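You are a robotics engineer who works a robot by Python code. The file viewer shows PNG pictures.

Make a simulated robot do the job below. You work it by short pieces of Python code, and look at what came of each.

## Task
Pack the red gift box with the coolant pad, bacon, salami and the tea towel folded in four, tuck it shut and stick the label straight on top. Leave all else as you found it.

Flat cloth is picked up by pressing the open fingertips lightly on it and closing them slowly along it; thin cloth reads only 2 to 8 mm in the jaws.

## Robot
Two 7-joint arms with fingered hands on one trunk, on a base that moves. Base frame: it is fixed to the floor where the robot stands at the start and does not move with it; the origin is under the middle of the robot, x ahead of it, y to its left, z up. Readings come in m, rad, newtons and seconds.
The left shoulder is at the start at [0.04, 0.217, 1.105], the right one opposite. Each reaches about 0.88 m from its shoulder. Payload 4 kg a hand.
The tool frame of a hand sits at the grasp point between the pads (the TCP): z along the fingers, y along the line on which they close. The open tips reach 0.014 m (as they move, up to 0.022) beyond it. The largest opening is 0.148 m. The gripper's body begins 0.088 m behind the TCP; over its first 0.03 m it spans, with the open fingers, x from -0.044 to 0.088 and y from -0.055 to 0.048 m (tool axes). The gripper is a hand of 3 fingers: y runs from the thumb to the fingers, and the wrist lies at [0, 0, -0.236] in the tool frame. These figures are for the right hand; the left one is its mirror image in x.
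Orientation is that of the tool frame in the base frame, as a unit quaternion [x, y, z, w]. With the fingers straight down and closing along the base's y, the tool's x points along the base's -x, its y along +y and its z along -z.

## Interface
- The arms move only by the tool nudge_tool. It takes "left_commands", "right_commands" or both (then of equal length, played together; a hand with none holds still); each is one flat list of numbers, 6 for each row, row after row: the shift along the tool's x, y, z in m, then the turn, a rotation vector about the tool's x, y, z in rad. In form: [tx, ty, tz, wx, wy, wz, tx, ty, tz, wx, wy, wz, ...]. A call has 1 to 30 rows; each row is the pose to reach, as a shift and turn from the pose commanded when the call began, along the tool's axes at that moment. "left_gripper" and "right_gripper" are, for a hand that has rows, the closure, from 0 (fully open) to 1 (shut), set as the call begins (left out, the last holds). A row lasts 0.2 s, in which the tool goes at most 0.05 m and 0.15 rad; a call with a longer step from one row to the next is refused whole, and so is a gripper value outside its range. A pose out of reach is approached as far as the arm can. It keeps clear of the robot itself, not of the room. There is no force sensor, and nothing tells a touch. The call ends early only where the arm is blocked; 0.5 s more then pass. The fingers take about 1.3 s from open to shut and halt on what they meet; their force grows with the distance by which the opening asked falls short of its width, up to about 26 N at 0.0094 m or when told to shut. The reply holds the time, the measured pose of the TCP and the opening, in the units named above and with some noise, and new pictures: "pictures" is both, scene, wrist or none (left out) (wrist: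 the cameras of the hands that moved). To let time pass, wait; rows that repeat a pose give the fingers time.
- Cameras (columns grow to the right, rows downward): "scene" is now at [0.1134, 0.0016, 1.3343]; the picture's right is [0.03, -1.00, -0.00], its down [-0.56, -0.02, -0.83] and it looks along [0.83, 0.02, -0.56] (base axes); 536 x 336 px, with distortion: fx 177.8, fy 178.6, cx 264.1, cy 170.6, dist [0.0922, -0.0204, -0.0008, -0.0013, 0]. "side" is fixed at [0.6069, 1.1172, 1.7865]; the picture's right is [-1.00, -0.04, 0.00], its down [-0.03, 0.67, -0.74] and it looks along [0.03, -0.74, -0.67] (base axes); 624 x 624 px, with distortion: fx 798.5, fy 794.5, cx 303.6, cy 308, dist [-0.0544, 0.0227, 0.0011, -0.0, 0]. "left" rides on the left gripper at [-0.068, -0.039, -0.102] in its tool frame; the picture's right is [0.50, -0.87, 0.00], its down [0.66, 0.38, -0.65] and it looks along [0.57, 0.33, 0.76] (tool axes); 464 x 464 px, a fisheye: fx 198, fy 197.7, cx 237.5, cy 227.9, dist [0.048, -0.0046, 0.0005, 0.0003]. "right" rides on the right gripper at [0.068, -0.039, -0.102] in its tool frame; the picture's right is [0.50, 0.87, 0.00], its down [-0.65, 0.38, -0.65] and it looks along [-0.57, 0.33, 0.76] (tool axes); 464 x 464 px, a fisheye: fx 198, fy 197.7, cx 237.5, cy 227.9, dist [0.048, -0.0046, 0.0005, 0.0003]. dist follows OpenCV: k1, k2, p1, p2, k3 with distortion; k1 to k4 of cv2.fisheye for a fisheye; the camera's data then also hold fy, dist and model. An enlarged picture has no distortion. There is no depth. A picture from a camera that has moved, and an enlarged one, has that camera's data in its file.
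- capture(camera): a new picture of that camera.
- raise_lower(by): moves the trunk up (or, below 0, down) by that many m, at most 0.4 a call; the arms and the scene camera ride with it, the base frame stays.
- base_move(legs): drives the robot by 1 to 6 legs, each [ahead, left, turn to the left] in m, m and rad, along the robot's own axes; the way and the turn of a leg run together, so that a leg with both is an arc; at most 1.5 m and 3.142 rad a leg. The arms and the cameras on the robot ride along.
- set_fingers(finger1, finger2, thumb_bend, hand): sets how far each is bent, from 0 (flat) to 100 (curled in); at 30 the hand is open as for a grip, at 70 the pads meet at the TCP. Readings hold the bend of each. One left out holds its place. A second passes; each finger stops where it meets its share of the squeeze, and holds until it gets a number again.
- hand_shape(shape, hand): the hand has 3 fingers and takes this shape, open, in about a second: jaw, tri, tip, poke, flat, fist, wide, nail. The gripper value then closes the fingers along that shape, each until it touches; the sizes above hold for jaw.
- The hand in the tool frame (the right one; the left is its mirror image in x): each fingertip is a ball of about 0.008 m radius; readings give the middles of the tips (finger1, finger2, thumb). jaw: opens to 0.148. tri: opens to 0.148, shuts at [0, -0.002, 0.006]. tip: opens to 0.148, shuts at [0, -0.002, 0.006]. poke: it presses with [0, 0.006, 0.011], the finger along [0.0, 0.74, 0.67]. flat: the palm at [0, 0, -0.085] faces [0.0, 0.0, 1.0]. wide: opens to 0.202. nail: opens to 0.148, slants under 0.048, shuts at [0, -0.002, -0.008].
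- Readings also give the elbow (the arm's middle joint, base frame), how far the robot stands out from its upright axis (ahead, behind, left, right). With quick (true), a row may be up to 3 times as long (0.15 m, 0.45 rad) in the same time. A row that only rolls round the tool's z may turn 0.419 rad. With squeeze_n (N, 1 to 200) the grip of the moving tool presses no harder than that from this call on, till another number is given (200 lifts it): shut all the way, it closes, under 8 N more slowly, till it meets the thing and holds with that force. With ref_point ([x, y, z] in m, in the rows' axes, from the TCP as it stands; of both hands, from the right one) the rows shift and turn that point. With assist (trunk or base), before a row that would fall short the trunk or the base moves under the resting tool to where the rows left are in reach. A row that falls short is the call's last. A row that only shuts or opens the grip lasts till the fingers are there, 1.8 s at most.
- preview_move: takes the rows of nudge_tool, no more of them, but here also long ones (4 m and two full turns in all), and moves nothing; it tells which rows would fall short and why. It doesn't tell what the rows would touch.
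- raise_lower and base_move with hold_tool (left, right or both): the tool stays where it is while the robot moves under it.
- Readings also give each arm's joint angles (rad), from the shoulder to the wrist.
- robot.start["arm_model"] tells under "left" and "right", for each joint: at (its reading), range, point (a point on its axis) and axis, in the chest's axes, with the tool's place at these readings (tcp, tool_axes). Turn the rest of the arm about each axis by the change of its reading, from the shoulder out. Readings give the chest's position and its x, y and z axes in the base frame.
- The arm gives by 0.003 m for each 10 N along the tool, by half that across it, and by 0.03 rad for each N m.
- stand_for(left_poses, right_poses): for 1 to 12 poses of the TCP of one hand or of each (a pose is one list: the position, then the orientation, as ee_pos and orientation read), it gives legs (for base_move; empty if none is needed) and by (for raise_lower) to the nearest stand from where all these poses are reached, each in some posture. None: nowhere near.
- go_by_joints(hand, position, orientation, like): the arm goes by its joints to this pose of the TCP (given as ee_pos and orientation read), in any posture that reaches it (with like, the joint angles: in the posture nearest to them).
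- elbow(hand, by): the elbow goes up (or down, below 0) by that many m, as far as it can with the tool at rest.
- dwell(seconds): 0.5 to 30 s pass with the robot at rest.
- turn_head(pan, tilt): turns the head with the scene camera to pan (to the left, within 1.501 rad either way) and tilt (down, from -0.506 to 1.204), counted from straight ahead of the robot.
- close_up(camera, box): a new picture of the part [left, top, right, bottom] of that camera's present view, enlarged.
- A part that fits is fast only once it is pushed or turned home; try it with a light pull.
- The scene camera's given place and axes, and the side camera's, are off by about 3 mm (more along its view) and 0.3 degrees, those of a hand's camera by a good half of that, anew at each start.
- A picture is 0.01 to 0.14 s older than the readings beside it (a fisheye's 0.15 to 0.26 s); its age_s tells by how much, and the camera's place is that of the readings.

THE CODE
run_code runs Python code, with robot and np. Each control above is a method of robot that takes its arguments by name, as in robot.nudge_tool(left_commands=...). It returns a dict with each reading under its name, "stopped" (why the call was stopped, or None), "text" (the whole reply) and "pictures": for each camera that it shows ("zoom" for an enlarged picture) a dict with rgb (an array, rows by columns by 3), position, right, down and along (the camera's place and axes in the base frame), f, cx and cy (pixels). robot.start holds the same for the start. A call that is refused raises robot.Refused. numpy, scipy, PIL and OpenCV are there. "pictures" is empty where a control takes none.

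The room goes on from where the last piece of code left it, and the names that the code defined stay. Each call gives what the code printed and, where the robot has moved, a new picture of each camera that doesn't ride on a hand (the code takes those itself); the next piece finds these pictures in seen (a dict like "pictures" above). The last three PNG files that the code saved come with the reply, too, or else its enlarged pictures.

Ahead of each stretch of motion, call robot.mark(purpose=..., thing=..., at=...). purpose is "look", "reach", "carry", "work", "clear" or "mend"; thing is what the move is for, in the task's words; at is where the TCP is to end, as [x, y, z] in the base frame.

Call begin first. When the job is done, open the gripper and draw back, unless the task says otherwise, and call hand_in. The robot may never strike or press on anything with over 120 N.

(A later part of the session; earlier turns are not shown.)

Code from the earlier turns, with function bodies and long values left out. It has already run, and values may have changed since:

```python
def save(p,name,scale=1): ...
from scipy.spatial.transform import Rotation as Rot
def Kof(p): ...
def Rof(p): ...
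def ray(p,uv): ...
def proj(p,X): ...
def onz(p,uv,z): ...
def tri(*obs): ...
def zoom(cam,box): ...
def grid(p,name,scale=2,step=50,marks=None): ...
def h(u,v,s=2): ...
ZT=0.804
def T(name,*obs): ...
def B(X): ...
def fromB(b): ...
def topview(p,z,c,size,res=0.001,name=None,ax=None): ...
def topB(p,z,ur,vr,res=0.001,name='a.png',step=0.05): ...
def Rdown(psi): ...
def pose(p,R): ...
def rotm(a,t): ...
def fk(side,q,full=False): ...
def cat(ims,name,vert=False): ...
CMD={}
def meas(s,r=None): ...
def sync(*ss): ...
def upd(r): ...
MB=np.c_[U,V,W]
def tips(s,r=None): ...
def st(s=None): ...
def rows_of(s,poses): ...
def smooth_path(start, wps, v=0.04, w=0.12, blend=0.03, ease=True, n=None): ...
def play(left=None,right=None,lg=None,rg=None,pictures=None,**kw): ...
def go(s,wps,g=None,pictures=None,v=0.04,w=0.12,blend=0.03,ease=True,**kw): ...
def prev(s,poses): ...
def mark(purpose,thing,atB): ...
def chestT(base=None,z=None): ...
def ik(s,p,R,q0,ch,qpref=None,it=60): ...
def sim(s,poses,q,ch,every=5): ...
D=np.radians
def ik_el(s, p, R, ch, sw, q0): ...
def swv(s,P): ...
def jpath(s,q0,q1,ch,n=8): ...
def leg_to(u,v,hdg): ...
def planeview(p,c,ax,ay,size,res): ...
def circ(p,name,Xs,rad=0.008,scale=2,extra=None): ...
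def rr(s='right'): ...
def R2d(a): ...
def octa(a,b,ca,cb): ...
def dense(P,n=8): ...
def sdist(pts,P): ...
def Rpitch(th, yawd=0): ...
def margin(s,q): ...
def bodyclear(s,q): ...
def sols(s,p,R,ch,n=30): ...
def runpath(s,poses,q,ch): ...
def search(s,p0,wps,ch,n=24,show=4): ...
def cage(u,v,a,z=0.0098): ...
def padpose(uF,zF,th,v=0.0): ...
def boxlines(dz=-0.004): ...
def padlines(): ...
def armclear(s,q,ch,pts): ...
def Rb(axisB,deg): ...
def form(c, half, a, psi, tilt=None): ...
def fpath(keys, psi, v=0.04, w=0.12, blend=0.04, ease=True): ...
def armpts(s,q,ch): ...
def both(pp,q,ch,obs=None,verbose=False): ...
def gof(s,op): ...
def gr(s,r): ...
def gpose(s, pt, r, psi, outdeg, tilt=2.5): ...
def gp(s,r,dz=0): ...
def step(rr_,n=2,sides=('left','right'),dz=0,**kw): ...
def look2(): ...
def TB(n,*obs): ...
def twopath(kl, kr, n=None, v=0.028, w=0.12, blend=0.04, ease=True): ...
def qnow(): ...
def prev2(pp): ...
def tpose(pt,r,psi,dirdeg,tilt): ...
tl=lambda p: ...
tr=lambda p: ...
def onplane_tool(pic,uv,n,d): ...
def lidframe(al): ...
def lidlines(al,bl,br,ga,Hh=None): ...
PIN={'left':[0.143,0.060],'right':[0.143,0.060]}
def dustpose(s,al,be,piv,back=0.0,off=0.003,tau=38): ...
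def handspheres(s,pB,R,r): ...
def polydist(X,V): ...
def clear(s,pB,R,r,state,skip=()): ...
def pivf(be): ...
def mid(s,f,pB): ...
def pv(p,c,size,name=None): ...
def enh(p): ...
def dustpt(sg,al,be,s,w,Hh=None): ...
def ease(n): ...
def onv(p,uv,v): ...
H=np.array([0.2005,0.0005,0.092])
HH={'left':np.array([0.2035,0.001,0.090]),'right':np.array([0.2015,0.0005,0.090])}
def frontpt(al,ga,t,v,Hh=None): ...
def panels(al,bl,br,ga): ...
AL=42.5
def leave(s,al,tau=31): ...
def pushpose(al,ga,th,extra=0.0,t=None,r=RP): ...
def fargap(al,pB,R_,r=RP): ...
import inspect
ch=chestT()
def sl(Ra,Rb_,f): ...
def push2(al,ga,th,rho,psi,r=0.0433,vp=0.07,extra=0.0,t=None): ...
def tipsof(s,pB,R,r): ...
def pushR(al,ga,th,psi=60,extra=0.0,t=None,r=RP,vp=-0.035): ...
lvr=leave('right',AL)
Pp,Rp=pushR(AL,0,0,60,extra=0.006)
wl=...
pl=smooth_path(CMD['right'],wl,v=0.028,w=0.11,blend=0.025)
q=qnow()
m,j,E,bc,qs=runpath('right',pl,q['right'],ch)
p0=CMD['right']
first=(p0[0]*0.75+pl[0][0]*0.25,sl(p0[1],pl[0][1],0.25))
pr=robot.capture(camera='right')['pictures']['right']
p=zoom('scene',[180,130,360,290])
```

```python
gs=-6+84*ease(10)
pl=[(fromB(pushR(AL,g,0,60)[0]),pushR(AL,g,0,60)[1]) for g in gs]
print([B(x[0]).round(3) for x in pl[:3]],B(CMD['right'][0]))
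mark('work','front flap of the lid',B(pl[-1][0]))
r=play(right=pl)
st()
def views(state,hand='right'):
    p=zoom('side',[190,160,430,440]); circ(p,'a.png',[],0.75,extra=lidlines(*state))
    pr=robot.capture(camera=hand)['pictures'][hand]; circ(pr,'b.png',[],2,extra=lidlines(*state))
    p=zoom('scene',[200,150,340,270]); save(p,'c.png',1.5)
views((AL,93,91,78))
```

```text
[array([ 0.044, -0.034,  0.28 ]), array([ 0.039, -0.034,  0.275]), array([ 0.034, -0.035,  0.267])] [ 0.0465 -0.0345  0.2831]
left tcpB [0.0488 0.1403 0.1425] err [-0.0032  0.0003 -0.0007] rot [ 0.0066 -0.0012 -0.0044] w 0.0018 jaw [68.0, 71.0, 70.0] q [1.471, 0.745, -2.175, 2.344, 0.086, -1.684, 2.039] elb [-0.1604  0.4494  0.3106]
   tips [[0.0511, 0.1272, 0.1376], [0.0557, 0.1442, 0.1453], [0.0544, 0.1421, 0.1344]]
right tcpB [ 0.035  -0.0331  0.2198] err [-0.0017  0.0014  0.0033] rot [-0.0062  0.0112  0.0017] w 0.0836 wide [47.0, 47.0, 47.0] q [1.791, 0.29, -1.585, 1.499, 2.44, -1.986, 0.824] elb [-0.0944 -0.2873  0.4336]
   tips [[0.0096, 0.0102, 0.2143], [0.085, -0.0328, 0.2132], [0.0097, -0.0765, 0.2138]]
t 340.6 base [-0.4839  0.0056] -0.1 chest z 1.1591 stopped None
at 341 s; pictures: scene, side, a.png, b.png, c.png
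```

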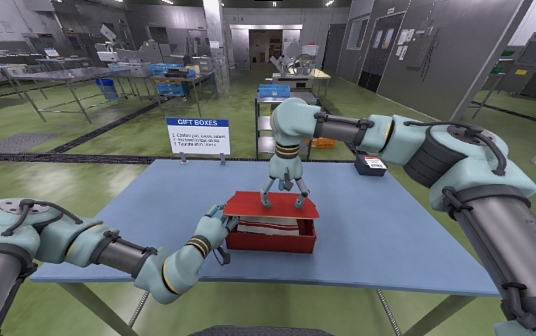

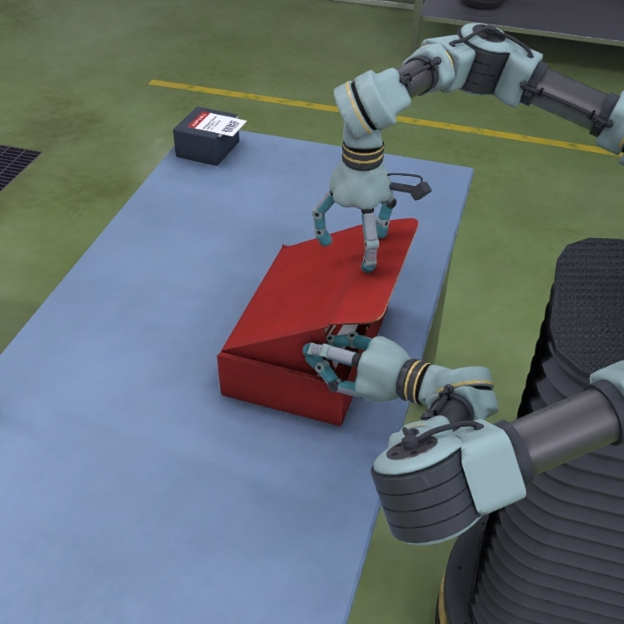

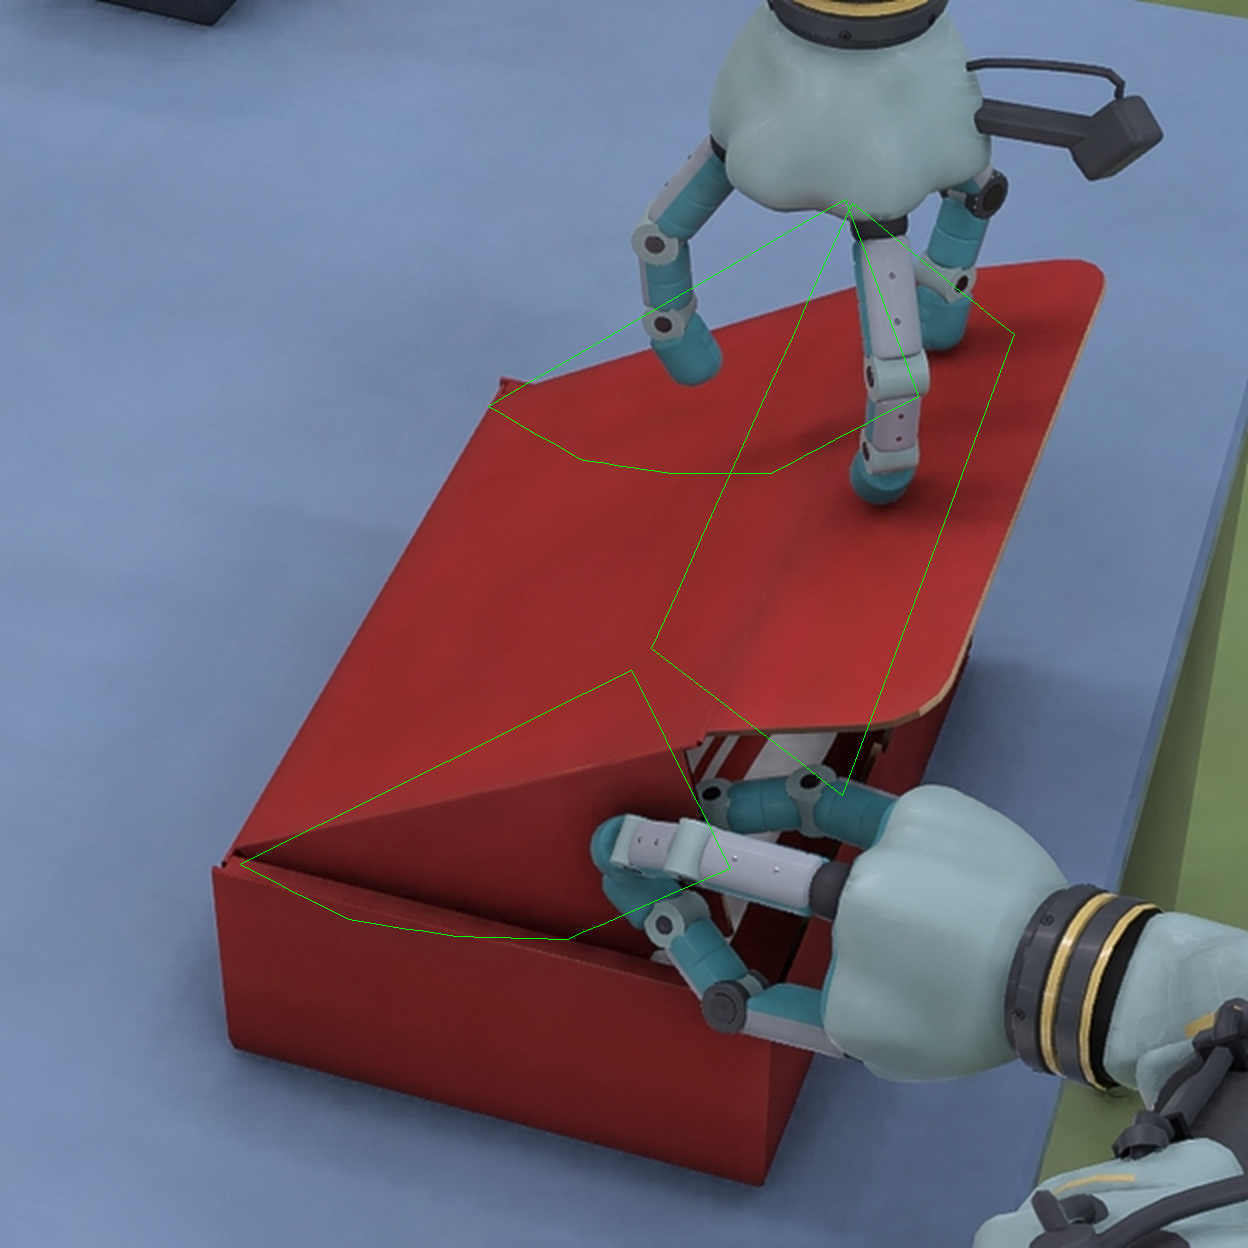

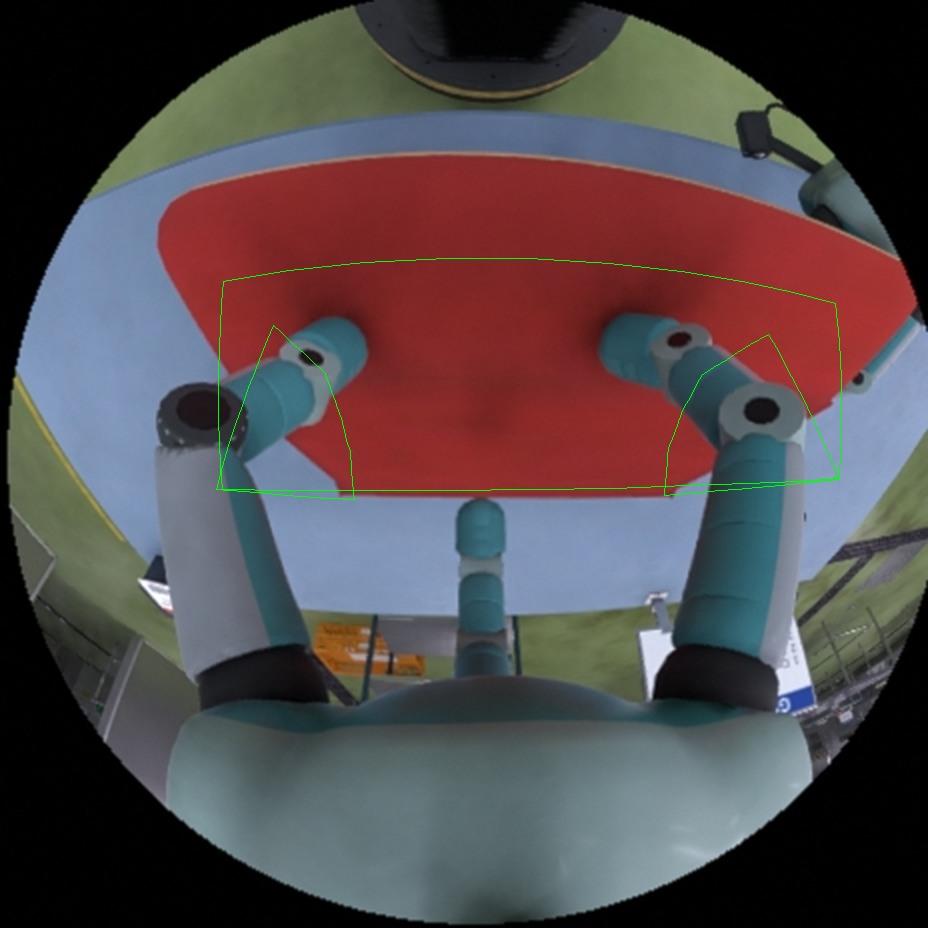

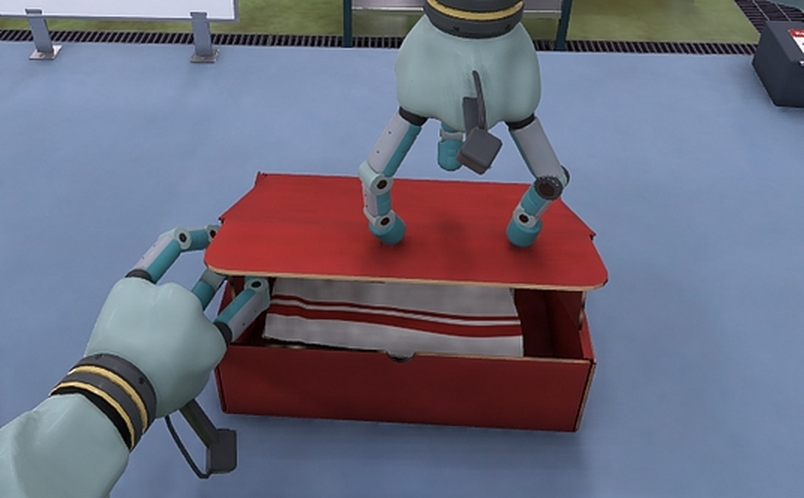

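```python
ps=zoom('side',[190,160,430,440]); pc=zoom('scene',[200,150,340,270]); prr=robot.capture(camera='right')['pictures']['right']; pll=robot.capture(camera='left')['pictures']['left']
print(ps['rgb'].shape,pc['rgb'].shape)
save(ps,'a.png',2); save(pc,'b.png',2); save(pll,'c.png',2)
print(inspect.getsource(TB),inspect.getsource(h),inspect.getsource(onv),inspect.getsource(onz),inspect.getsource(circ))
```

```text
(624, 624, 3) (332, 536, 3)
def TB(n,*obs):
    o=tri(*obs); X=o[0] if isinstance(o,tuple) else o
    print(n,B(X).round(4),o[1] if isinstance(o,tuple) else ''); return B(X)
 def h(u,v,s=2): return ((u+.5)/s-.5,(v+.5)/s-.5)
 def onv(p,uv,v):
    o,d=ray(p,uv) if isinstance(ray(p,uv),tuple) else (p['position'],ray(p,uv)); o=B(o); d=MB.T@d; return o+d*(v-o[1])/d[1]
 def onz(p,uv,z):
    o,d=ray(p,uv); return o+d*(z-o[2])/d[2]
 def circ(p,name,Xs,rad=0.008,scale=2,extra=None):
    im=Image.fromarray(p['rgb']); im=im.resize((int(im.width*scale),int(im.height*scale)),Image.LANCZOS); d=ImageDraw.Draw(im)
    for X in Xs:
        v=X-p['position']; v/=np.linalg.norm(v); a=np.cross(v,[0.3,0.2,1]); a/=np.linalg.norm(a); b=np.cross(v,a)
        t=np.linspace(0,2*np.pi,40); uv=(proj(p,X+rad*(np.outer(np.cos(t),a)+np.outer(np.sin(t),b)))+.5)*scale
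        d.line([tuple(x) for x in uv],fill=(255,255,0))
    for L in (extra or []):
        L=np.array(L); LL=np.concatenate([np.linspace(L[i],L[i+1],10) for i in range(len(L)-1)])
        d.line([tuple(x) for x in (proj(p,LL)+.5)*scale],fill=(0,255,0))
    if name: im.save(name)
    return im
at 341 s; pictures: a.png, b.png, c.png
```

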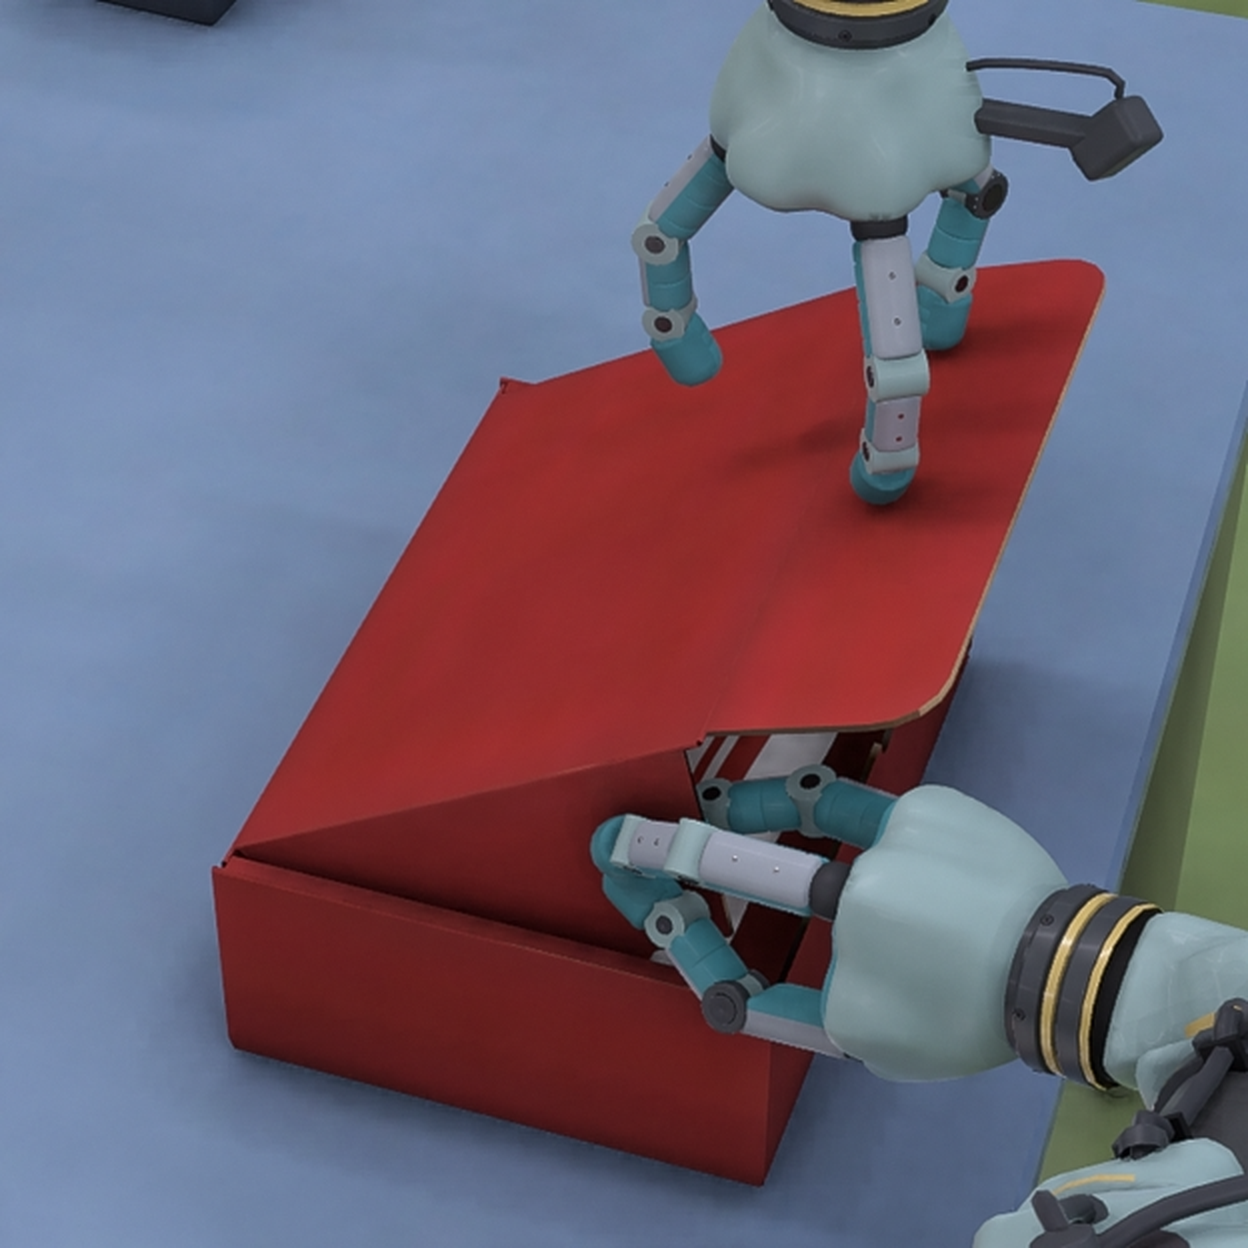

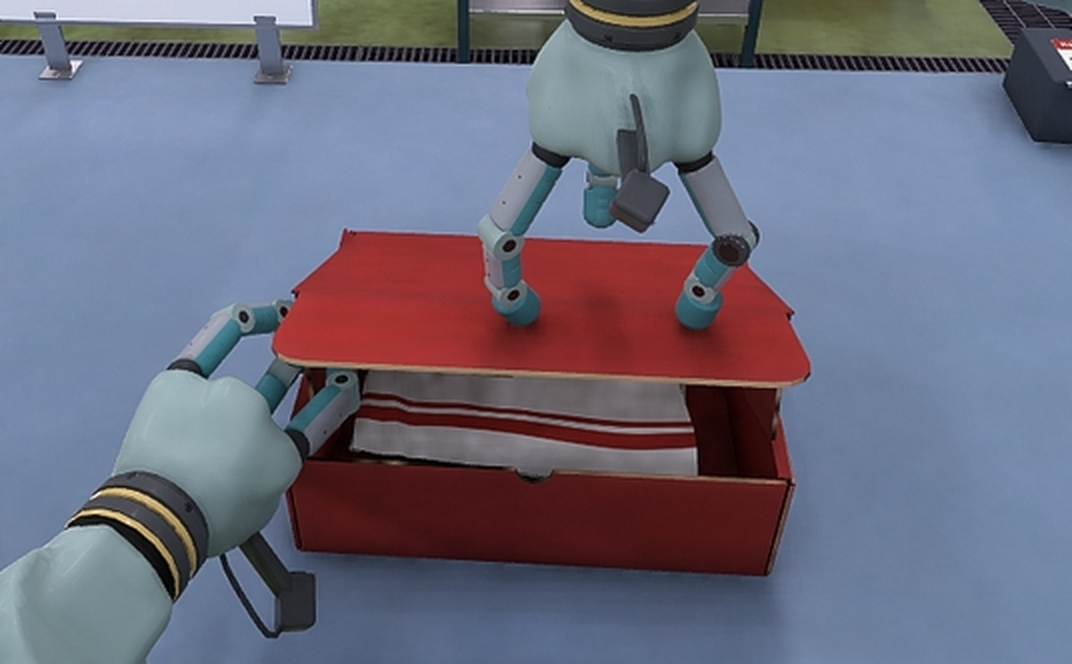

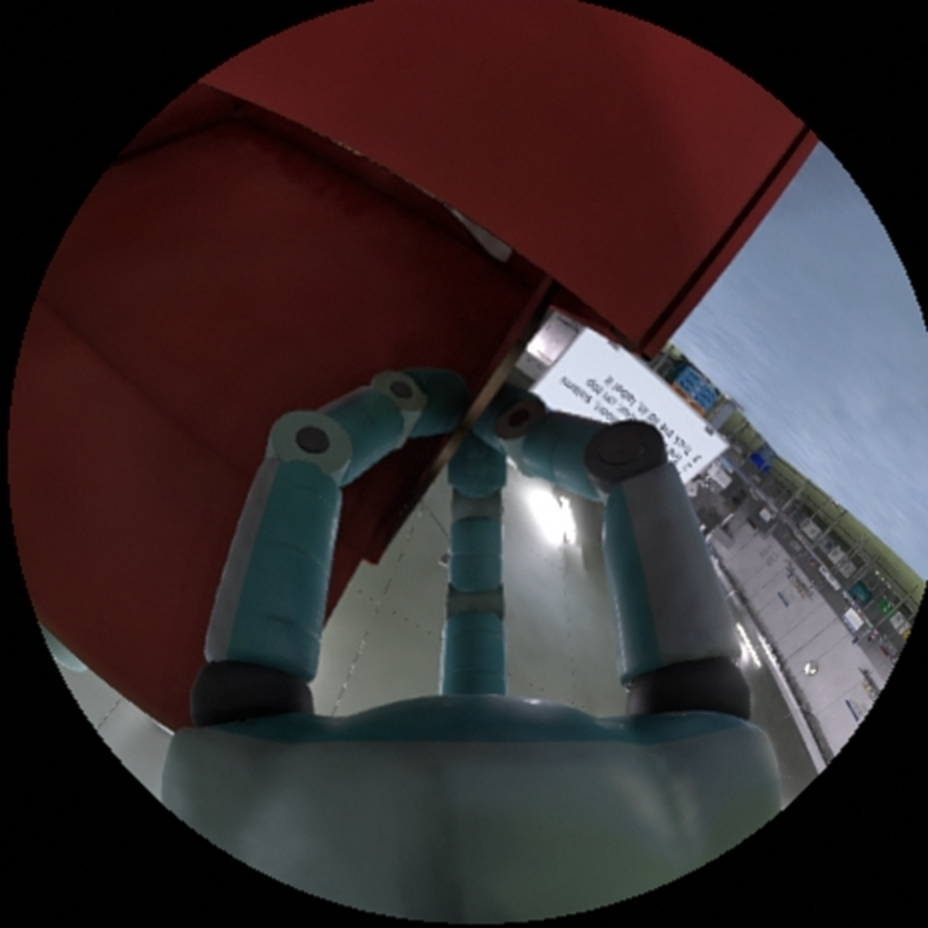

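```python
print('front-left bottom',B(onz(ps,h(763,1186),ZT)),B(onz(pc,h(299,549),ZT)))
print('rear-left bottom',B(onz(ps,h(233,1047),ZT)))
print('front-right bottom',B(onz(pc,h(770,575),ZT)))
print('rear-left top',B(onz(ps,h(213,867),ZT+0.0945)),'rear-right top',B(onz(ps,h(502,379),ZT+0.0945)), 'front-right top',B(onz(pc,h(794,484),ZT+0.0945)),'front-left top',B(onz(pc,h(286,492),ZT+0.0945)))
print('previous: FLb',B(onz(ps,h(778,1189),ZT)),'RLb',B(onz(ps,h(242,1057),ZT)),'RLt',B(onz(ps,h(222,878),ZT+0.0945)),'RRt',B(onz(ps,h(497,383),ZT+0.0945)))
cl=TB('crease left',(ps,h(700,741)),(pc,h(294,292)))
print('crease left onv',onv(ps,h(700,741),0.136))
print('flap left edge',onv(ps,h(890,720),0.131))
print('crease right scene',onv(pc,h(793,313),-0.139))
```

```text
front-left bottom [0.0025 0.1496 0.    ] [0.0047 0.1496 0.    ]
rear-left bottom [0.2072 0.1445 0.    ]
front-right bottom [-0.0045 -0.1463  0.    ]
rear-left top [0.2078 0.1443 0.0945] rear-right top [ 0.1998 -0.1527  0.0945] front-right top [-0.0075 -0.1452  0.0945] front-left top [-0.021   0.1413  0.0945]
previous: FLb [-0.003   0.1493  0.    ] RLb [0.2022 0.1481 0.    ] RLt [0.2028 0.1484 0.0945] RRt [ 0.2009 -0.1496  0.0945]
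crease left [0.0336 0.1357 0.1964] [0.0005, 0.0005]
crease left onv [0.0338 0.136  0.1972]
flap left edge [-0.0269  0.131   0.2189]
crease right scene [ 0.0357 -0.139   0.1856]
at 341 s; pictures: none, as the robot has not moved
```

```python
c0=np.array([0.099,0.0005,0]); XF=[0.1012,-0.001,-1.55]
def XB(p): return rotm([0,0,1],D(XF[2]))@(np.array(p)-c0)+[XF[0],XF[1],0]
def BXf(p): return rotm([0,0,1],-D(XF[2]))@(np.array(p)-[XF[0],XF[1],0])+c0
def PX(pose): return XB(pose[0]),rotm([0,0,1],D(XF[2]))@pose[1]
def XP(pose): return BXf(pose[0]),rotm([0,0,1],-D(XF[2]))@pose[1]
def boxlines():
    a,b,v,z=-0.004,0.202,0.1485,0.0945
    return [[(a,v,0),(b,v,0),(b,v,z),(a,v,z),(a,v,0),(a,-v+.001,0),(a,-v+.001,z),(a,v,z)],[(a,-v+.001,z),(b,-v+.001,z),(b,v,z)]]
def LL(state): return [[fromB(XB(B(x))) for x in L] for L in lidlines(*state)]+[[fromB(XB(x)) for x in L] for L in boxlines()]
def views(state,hand='right'):
    p=zoom('side',[190,160,430,440]); circ(p,'a.png',[],scale=1.6,extra=LL(state))
    pr=robot.capture(camera=hand)['pictures'][hand]; circ(pr,'b.png',[],scale=2,extra=LL(state))
    p2=zoom('scene',[200,150,340,270]); circ(p2,'c.png',[],scale=2,extra=LL(state)); return p,pr,p2
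views((31,93,89,12))
es,ni=lidframe(31)
cur=XP((B(CMD['left'][0]),CMD['left'][1]))
pin=cur[0]+MB.T@cur[1]@[0,0,0.006]
print('pin cmd s,w',(pin-H)@es,(pin-H)@ni,pin)
for t_ in tips('left'): x=BXf(t_); print((x-H)@es,(x-H)@ni,x[1])
```

```text
pin cmd s,w 0.1533138595309292 0.033654487511828715 [0.0518 0.1386 0.1421]
0.15642518429190258 0.04079360041100723 0.12725251267858054
0.15679107939141684 0.03197814018570268 0.14437366280911285
0.1522569967952962 0.04204694220484209 0.14229729075407777
at 341 s; pictures: a.png, b.png, c.png
```

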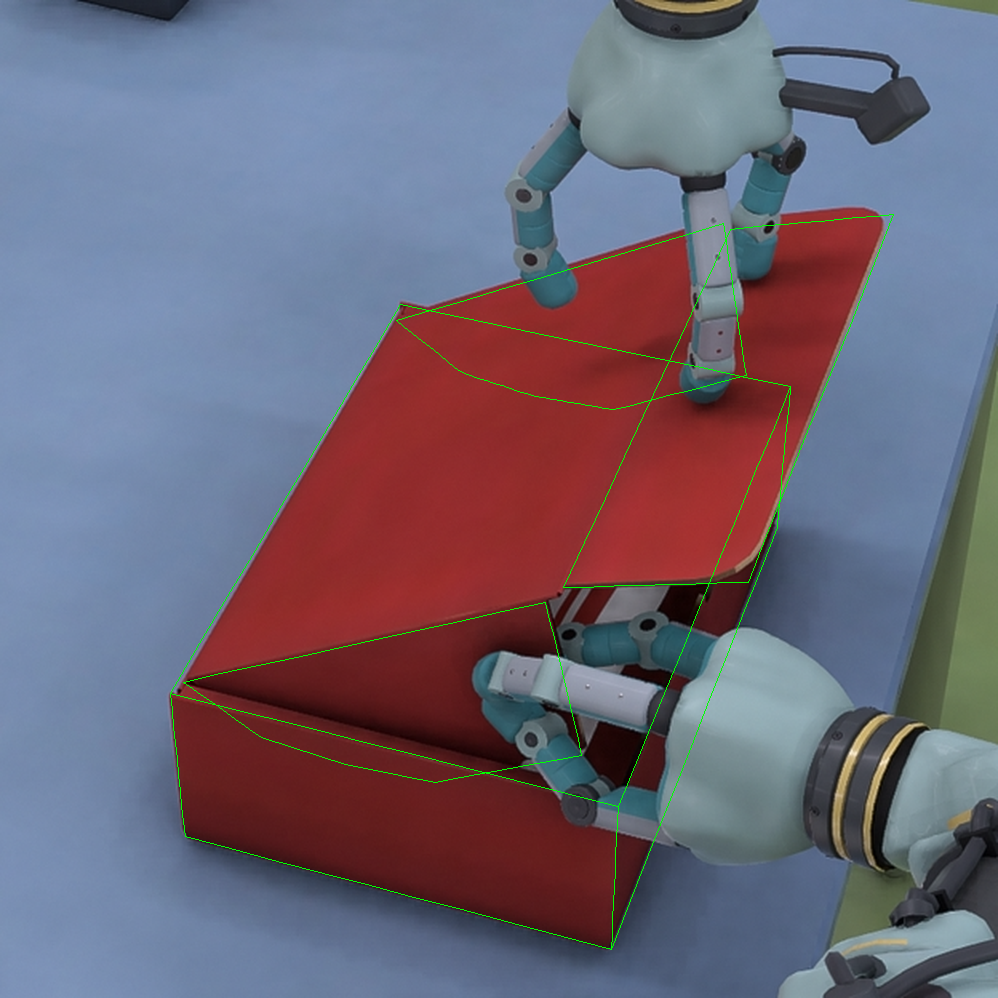

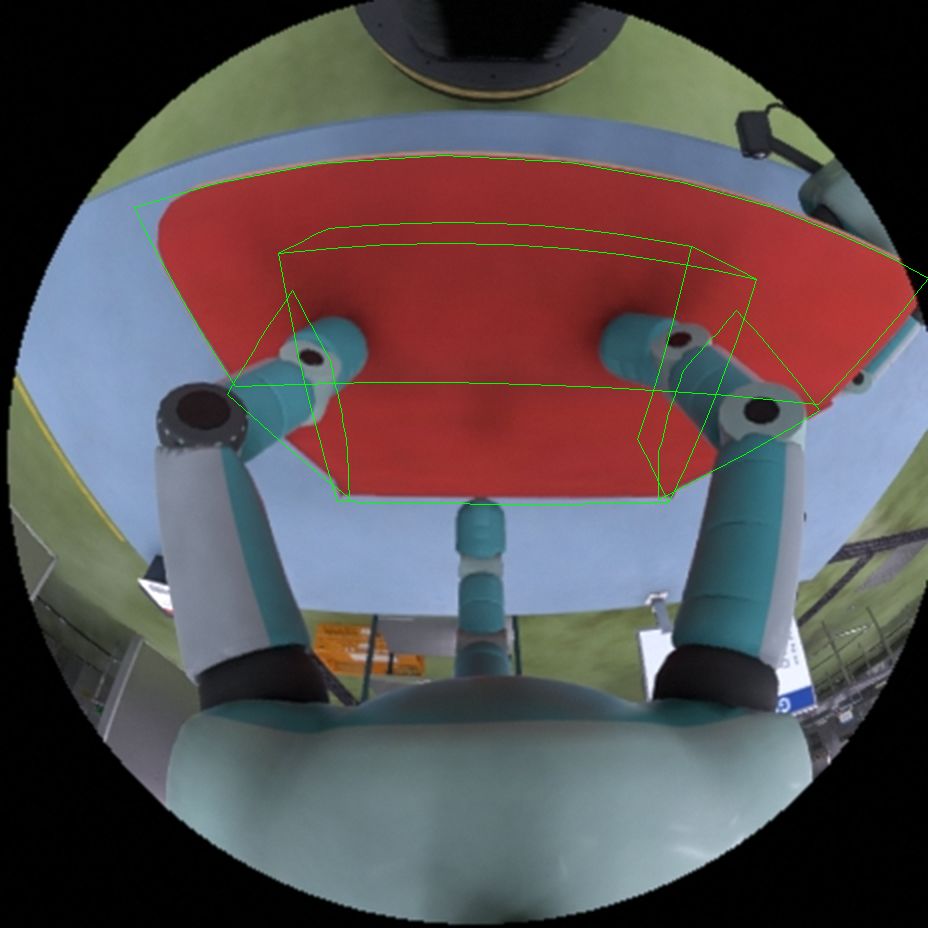

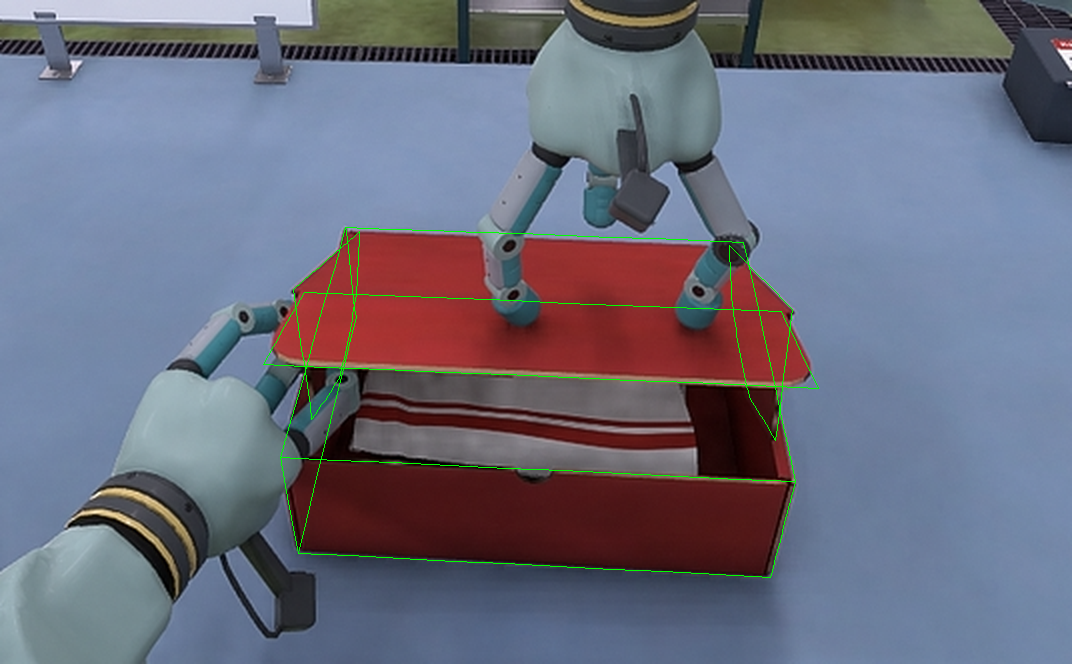

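```python
PIN['left']=[0.1535,0.0345]; HH['left']=H.copy()
pp_=dustpose('left',31,93,-17,tau=19.5); print(pp_[0],cur[0],np.degrees(Rot.from_matrix(pp_[1].T@cur[1]).magnitude()))
for al in (38,42.5,46):
  for tau in (30,40,50,60):
    for piv in (-17,-27):
        p_,R_=dustpose('left',al,93,piv,tau=tau)
        gm=0
        for ga in range(30,100,2):
            c=clear('left',p_,R_,0.0095,(al,93,91,ga))
            if c.get('front',(1,))[0]<0.002: break
            gm=ga
        c=clear('left',p_,R_,0.0095,(al,93,91,0),skip=(('dustL','tip'),))
        P_=PX((p_,R_)); q_,e,_=ik('left',fromB(P_[0]),P_[1],qnow()['left'],chestT())
        print(al,tau,piv,'gmax',gm,c,q_.round(2),'m %.2f body %.3f'%(margin('left',q_),bodyclear('left',q_)))
```

```text
[0.0454 0.1408 0.1425] [0.046  0.1401 0.1432] 2.0630620974102856
38 30 -17 gmax 58 {'dustL': (-0.001, 'link'), 'lid': (0.014, 'link')} [ 1.51  0.75 -2.19  2.31  0.   -1.63  2.04] m 0.20 body 0.034
38 30 -27 gmax 60 {'dustL': (-0.004, 'link'), 'lid': (0.014, 'link')} [ 1.6   0.82 -2.31  2.25 -0.29 -1.3   2.08] m 0.25 body 0.065
38 40 -17 gmax 70 {'dustL': (-0.001, 'link')} [ 1.4   0.73 -2.2   2.23 -0.19 -1.74  2.09] m 0.28 body 0.032
38 40 -27 gmax 72 {'dustL': (-0.004, 'link')} [ 1.5   0.79 -2.32  2.18 -0.45 -1.46  2.14] m 0.25 body 0.063
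38 50 -17 gmax 82 {'dustL': (-0.001, 'link')} [ 1.32  0.69 -2.21  2.12 -0.35 -1.84  2.15] m 0.36 body 0.036
38 50 -27 gmax 82 {'dustL': (-0.004, 'link')} [ 1.41  0.75 -2.31  2.08 -0.59 -1.61  2.2 ] m 0.25 body 0.066
38 60 -17 gmax 92 {'dustL': (-0.001, 'link'), 'wallL': (0.012, 'body'), 'wallLi': (0.011, 'cam'), 'wallF': (0.005, 'cam')} [ 1.24  0.66 -2.19  1.98 -0.5  -1.94  2.22] m 0.37 body 0.047
38 60 -27 gmax 92 {'dustL': (-0.004, 'link'), 'wallL': (0.005, 'cam'), 'wallLi': (0.005, 'cam'), 'wallF': (0.006, 'cam')} [ 1.33  0.71 -2.3   1.95 -0.7  -1.74  2.26] m 0.27 body 0.075
42.5 30 -17 gmax 58 {'dustL': (-0.001, 'link'), 'lid': (0.014, 'link')} [ 1.59  0.76 -2.18  2.33  0.13 -1.55  2.  ] m 0.18 body 0.042
42.5 30 -27 gmax 60 {'dustL': (-0.004, 'link'), 'lid': (0.014, 'link')} [ 1.68  0.83 -2.3   2.27 -0.18 -1.21  2.03] m 0.24 body 0.072
42.5 40 -17 gmax 70 {'dustL': (-0.001, 'link')} [ 1.48  0.74 -2.19  2.28 -0.08 -1.68  2.05] m 0.24 body 0.037
42.5 40 -27 gmax 72 {'dustL': (-0.004, 'link')} [ 1.57  0.81 -2.31  2.22 -0.36 -1.37  2.1 ] m 0.26 body 0.067
42.5 50 -17 gmax 82 {'dustL': (-0.001, 'link')} [ 1.38  0.71 -2.2   2.19 -0.26 -1.78  2.11] m 0.33 body 0.038
42.5 50 -27 gmax 82 {'dustL': (-0.004, 'link')} [ 1.48  0.78 -2.31  2.14 -0.51 -1.52  2.16] m 0.26 body 0.068
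42.5 60 -17 gmax 92 {'dustL': (-0.001, 'link'), 'wallLi': (0.013, 'cam'), 'wallF': (0.009, 'cam')} [ 1.3   0.68 -2.2   2.06 -0.42 -1.88  2.18] m 0.37 body 0.047
42.5 60 -27 gmax 92 {'dustL': (-0.004, 'link'), 'wallL': (0.008, 'cam'), 'wallLi': (0.009, 'cam'), 'wallF': (0.009, 'cam')} [ 1.39  0.73 -2.3   2.03 -0.63 -1.66  2.22] m 0.26 body 0.074
46 30 -17 gmax 58 {'dustL': (-0.001, 'link'), 'lid': (0.014, 'link')} [ 1.66  0.76 -2.17  2.34  0.22 -1.48  1.96] m 0.18 body 0.051
46 30 -27 gmax 60 {'dustL': (-0.004, 'link'), 'lid': (0.014, 'link')} [ 1.74  0.84 -2.29  2.28 -0.09 -1.13  1.99] m 0.24 body 0.079
46 40 -17 gmax 70 {'dustL': (-0.001, 'link')} [ 1.54  0.75 -2.18  2.3   0.02 -1.62  2.02] m 0.21 body 0.042
46 40 -27 gmax 72 {'dustL': (-0.004, 'link')} [ 1.63  0.82 -2.3   2.24 -0.28 -1.3   2.06] m 0.27 body 0.072
46 50 -17 gmax 82 {'dustL': (-0.001, 'link')} [ 1.44  0.72 -2.19  2.22 -0.18 -1.73  2.08] m 0.29 body 0.042
46 50 -27 gmax 82 {'dustL': (-0.004, 'link')} [ 1.53  0.79 -2.3   2.17 -0.44 -1.45  2.13] m 0.26 body 0.071
46 60 -17 gmax 92 {'dustL': (-0.001, 'link'), 'wallF': (0.01, 'cam')} [ 1.35  0.69 -2.19  2.11 -0.35 -1.83  2.14] m 0.37 body 0.048
46 60 -27 gmax 92 {'dustL': (-0.004, 'link'), 'wallL': (0.01, 'cam'), 'wallLi': (0.01, 'cam'), 'wallF': (0.01, 'cam')} [ 1.45  0.75 -2.3   2.07 -0.58 -1.6   2.19] m 0.26 body 0.075
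at 341 s; pictures: none, as the robot has not moved
```

```python
A2=36; R2=0.07
def pushX(al,ga,th,extra=0.0,t=None,r=R2,vp=-0.025):
    t=0.07-0.0095*D(ga) if t is None else t
    return PX(pushR(al,ga,th,60,extra,t,r,vp))
def clearX(s,pose,r,state,**k): return clear(s,*XP(pose),r,state,**k)
kl=[PX(dustpose('left',a,93,-17,tau=t_)) for a,t_ in ((32,28),(34,40),(A2,52))]
# keep the present radial and sideways place of the pinch
d0=B(CMD['left'][0])-PX(dustpose('left',31,93,-17,tau=19.5))[0]; print(d0)
kl=[(p_+d0,R_) for p_,R_ in kl]
pe=pushX(A2,2,0,0.003); pc_=B(CMD['right'][0])
kr=[(pc_+[-0.002,0.002,0.02],CMD['right'][1]),(pe[0]+[0.006,-0.002,0.0],pe[1]),pe]
pp=twopath(kl,kr,n=8,blend=0.02)
both(pp,qnow(),chestT()); prev2(pp)
for i in range(8):
    al_=np.interp(i,[0,7],[31,A2])
    print(B(pp['left'][i][0]).round(3),clearX('left',(B(pp['left'][i][0]),pp['left'][i][1]),0.0095,(al_,93,89,8)),B(pp['right'][i][0]).round(3),clearX('right',(B(pp['right'][i][0]),pp['right'][i][1]),min(0.05+0.007*i,0.07),(al_,93,89,4)))
for ga in (10,30,50,65,76,95,112):
    print(ga,pushX(A2,ga,0)[0].round(3),clearX('right',pushX(A2,ga,0),R2,(A2,93,89,ga)),clearX('left',kl[-1],0.0095,(A2,93,89,ga)).get('front'))
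```

```text
[ 0.0006 -0.0008  0.0007]
   left margin 0.20 jump 0.10 err 0.000 body 0.026 obs -1.000 [ 1.47  0.74 -2.18  2.31  0.04 -1.67  2.05] [ 1.27  0.68 -2.2   2.06 -0.42 -1.88  2.18]
   right margin 0.31 jump 0.03 err 0.000 body 0.222 obs -1.000 [ 1.79  0.28 -1.59  1.48  2.44 -2.    0.81] [ 1.89  0.26 -1.6   1.46  2.55 -2.03  0.87]
   arm-arm 0.191
['every row is in reach', 'left fingertips at the last pose, as now bent (base frame): [[0.632, 0.27, 0.955], [0.638, 0.286, 0.964], [0.641, 0.283, 0.953]]', 'right fingertips at the last pose, as now bent (base frame): [[0.544, 0.184, 1.063], [0.605, 0.122, 1.063], [0.521, 0.101, 1.063]]']
[0.052 0.14  0.144] {'dustL': (-0.004, 'tip'), 'lid': (0.011, 'link'), 'wallL': (0.013, 'link')} [ 0.036 -0.034  0.221] {'front': (-0.003, 'tip')}
[0.053 0.14  0.144] {'dustL': (-0.004, 'tip'), 'lid': (0.012, 'link'), 'wallL': (0.013, 'link')} [ 0.035 -0.033  0.229] {'front': (0.0, 'tip')}
[0.053 0.14  0.146] {'dustL': (-0.004, 'tip'), 'lid': (0.013, 'link'), 'wallL': (0.012, 'link')} [ 0.034 -0.031  0.242] {'front': (0.005, 'tip')}
[0.054 0.14  0.148] {'dustL': (-0.004, 'tip'), 'lid': (0.014, 'link'), 'wallL': (0.012, 'link')} [ 0.032 -0.028  0.254] {'front': (0.011, 'tip')}
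[0.055 0.14  0.149] {'dustL': (-0.004, 'tip'), 'wallL': (0.013, 'link')} [ 0.029 -0.026  0.263] {}
[0.056 0.14  0.151] {'dustL': (-0.004, 'tip'), 'wallL': (0.013, 'link')} [ 0.027 -0.025  0.265] {'front': (0.012, 'tip')}
[0.057 0.14  0.153] {'dustL': (-0.004, 'tip'), 'wallL': (0.013, 'link')} [ 0.025 -0.024  0.265] {'front': (0.008, 'tip')}
[0.057 0.14  0.153] {'dustL': (-0.004, 'tip'), 'wallL': (0.014, 'link')} [ 0.024 -0.024  0.265] {'front': (0.004, 'tip')}
10 [ 0.017 -0.024  0.255] {'front': (-0.001, 'tip')} None
30 [ 0.011 -0.024  0.232] {'front': (-0.002, 'tip')} None
50 [ 0.012 -0.024  0.21 ] {'front': (-0.001, 'tip'), 'lid': (0.01, 'tip')} None
65 [ 0.018 -0.024  0.196] {'front': (-0.002, 'tip'), 'lid': (0.001, 'tip')} None
76 [ 0.024 -0.024  0.187] {'front': (-0.002, 'tip'), 'lid': (-0.003, 'tip')} (0.012, 'link')
95 [ 0.038 -0.024  0.175] {'front': (-0.002, 'tip'), 'lid': (-0.004, 'tip')} (-0.008, 'link')
112 [ 0.053 -0.025  0.169] {'front': (-0.002, 'tip'), 'lid': (-0.001, 'tip')} (-0.012, 'link')
at 341 s; pictures: scene, side
```

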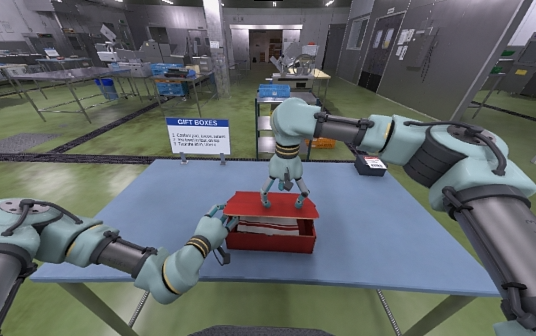

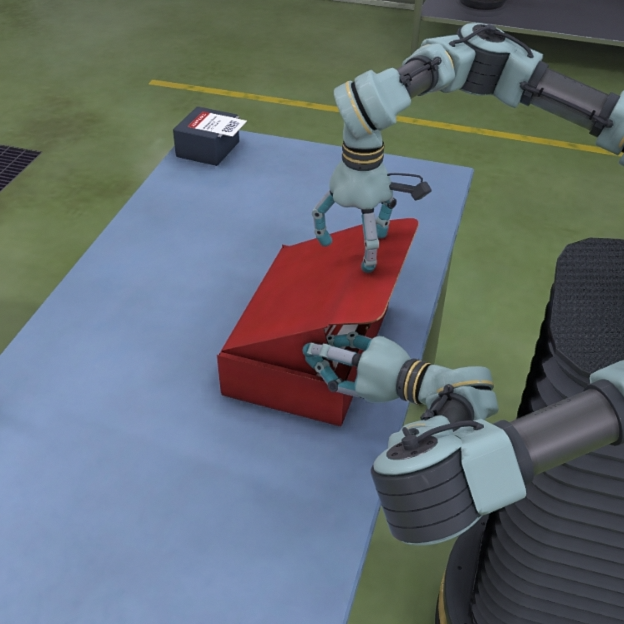

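```python
mark('mend','lid of the red gift box',kl[-1][0])
r=play(**pp,lg=1,rg=gr('right',R2),squeeze_n=200)
st()
_=views((A2,93,89,5))
```

```text
left tcpB [0.0543 0.1413 0.1522] err [-0.0027  0.0016 -0.0011] rot [ 0.0075  0.0034 -0.001 ] w 0.0031 jaw [69.0, 71.0, 71.0] q [1.237, 0.702, -2.162, 2.086, -0.452, -1.862, 2.142] elb [-0.17    0.4365  0.2435]
   tips [[0.0556, 0.1294, 0.1524], [0.0584, 0.1443, 0.1574], [0.0611, 0.1419, 0.1491]]
right tcpB [ 0.0213 -0.0258  0.2645] err [-0.0024 -0.0019 -0.001 ] rot [-0.0011  0.0026  0.0007] w 0.1229 wide [35.0, 37.0, 37.0] q [1.902, 0.265, -1.604, 1.491, 2.555, -2.018, 0.88] elb [-0.1037 -0.2792  0.4762]
   tips [[-0.0128, 0.0399, 0.2596], [0.0903, -0.0275, 0.2579], [-0.0136, -0.0846, 0.2582]]
t 342.9 base [-0.4839  0.0056] -0.1 chest z 1.1594 stopped None
at 343 s; pictures: scene, side, a.png, b.png, c.png
```

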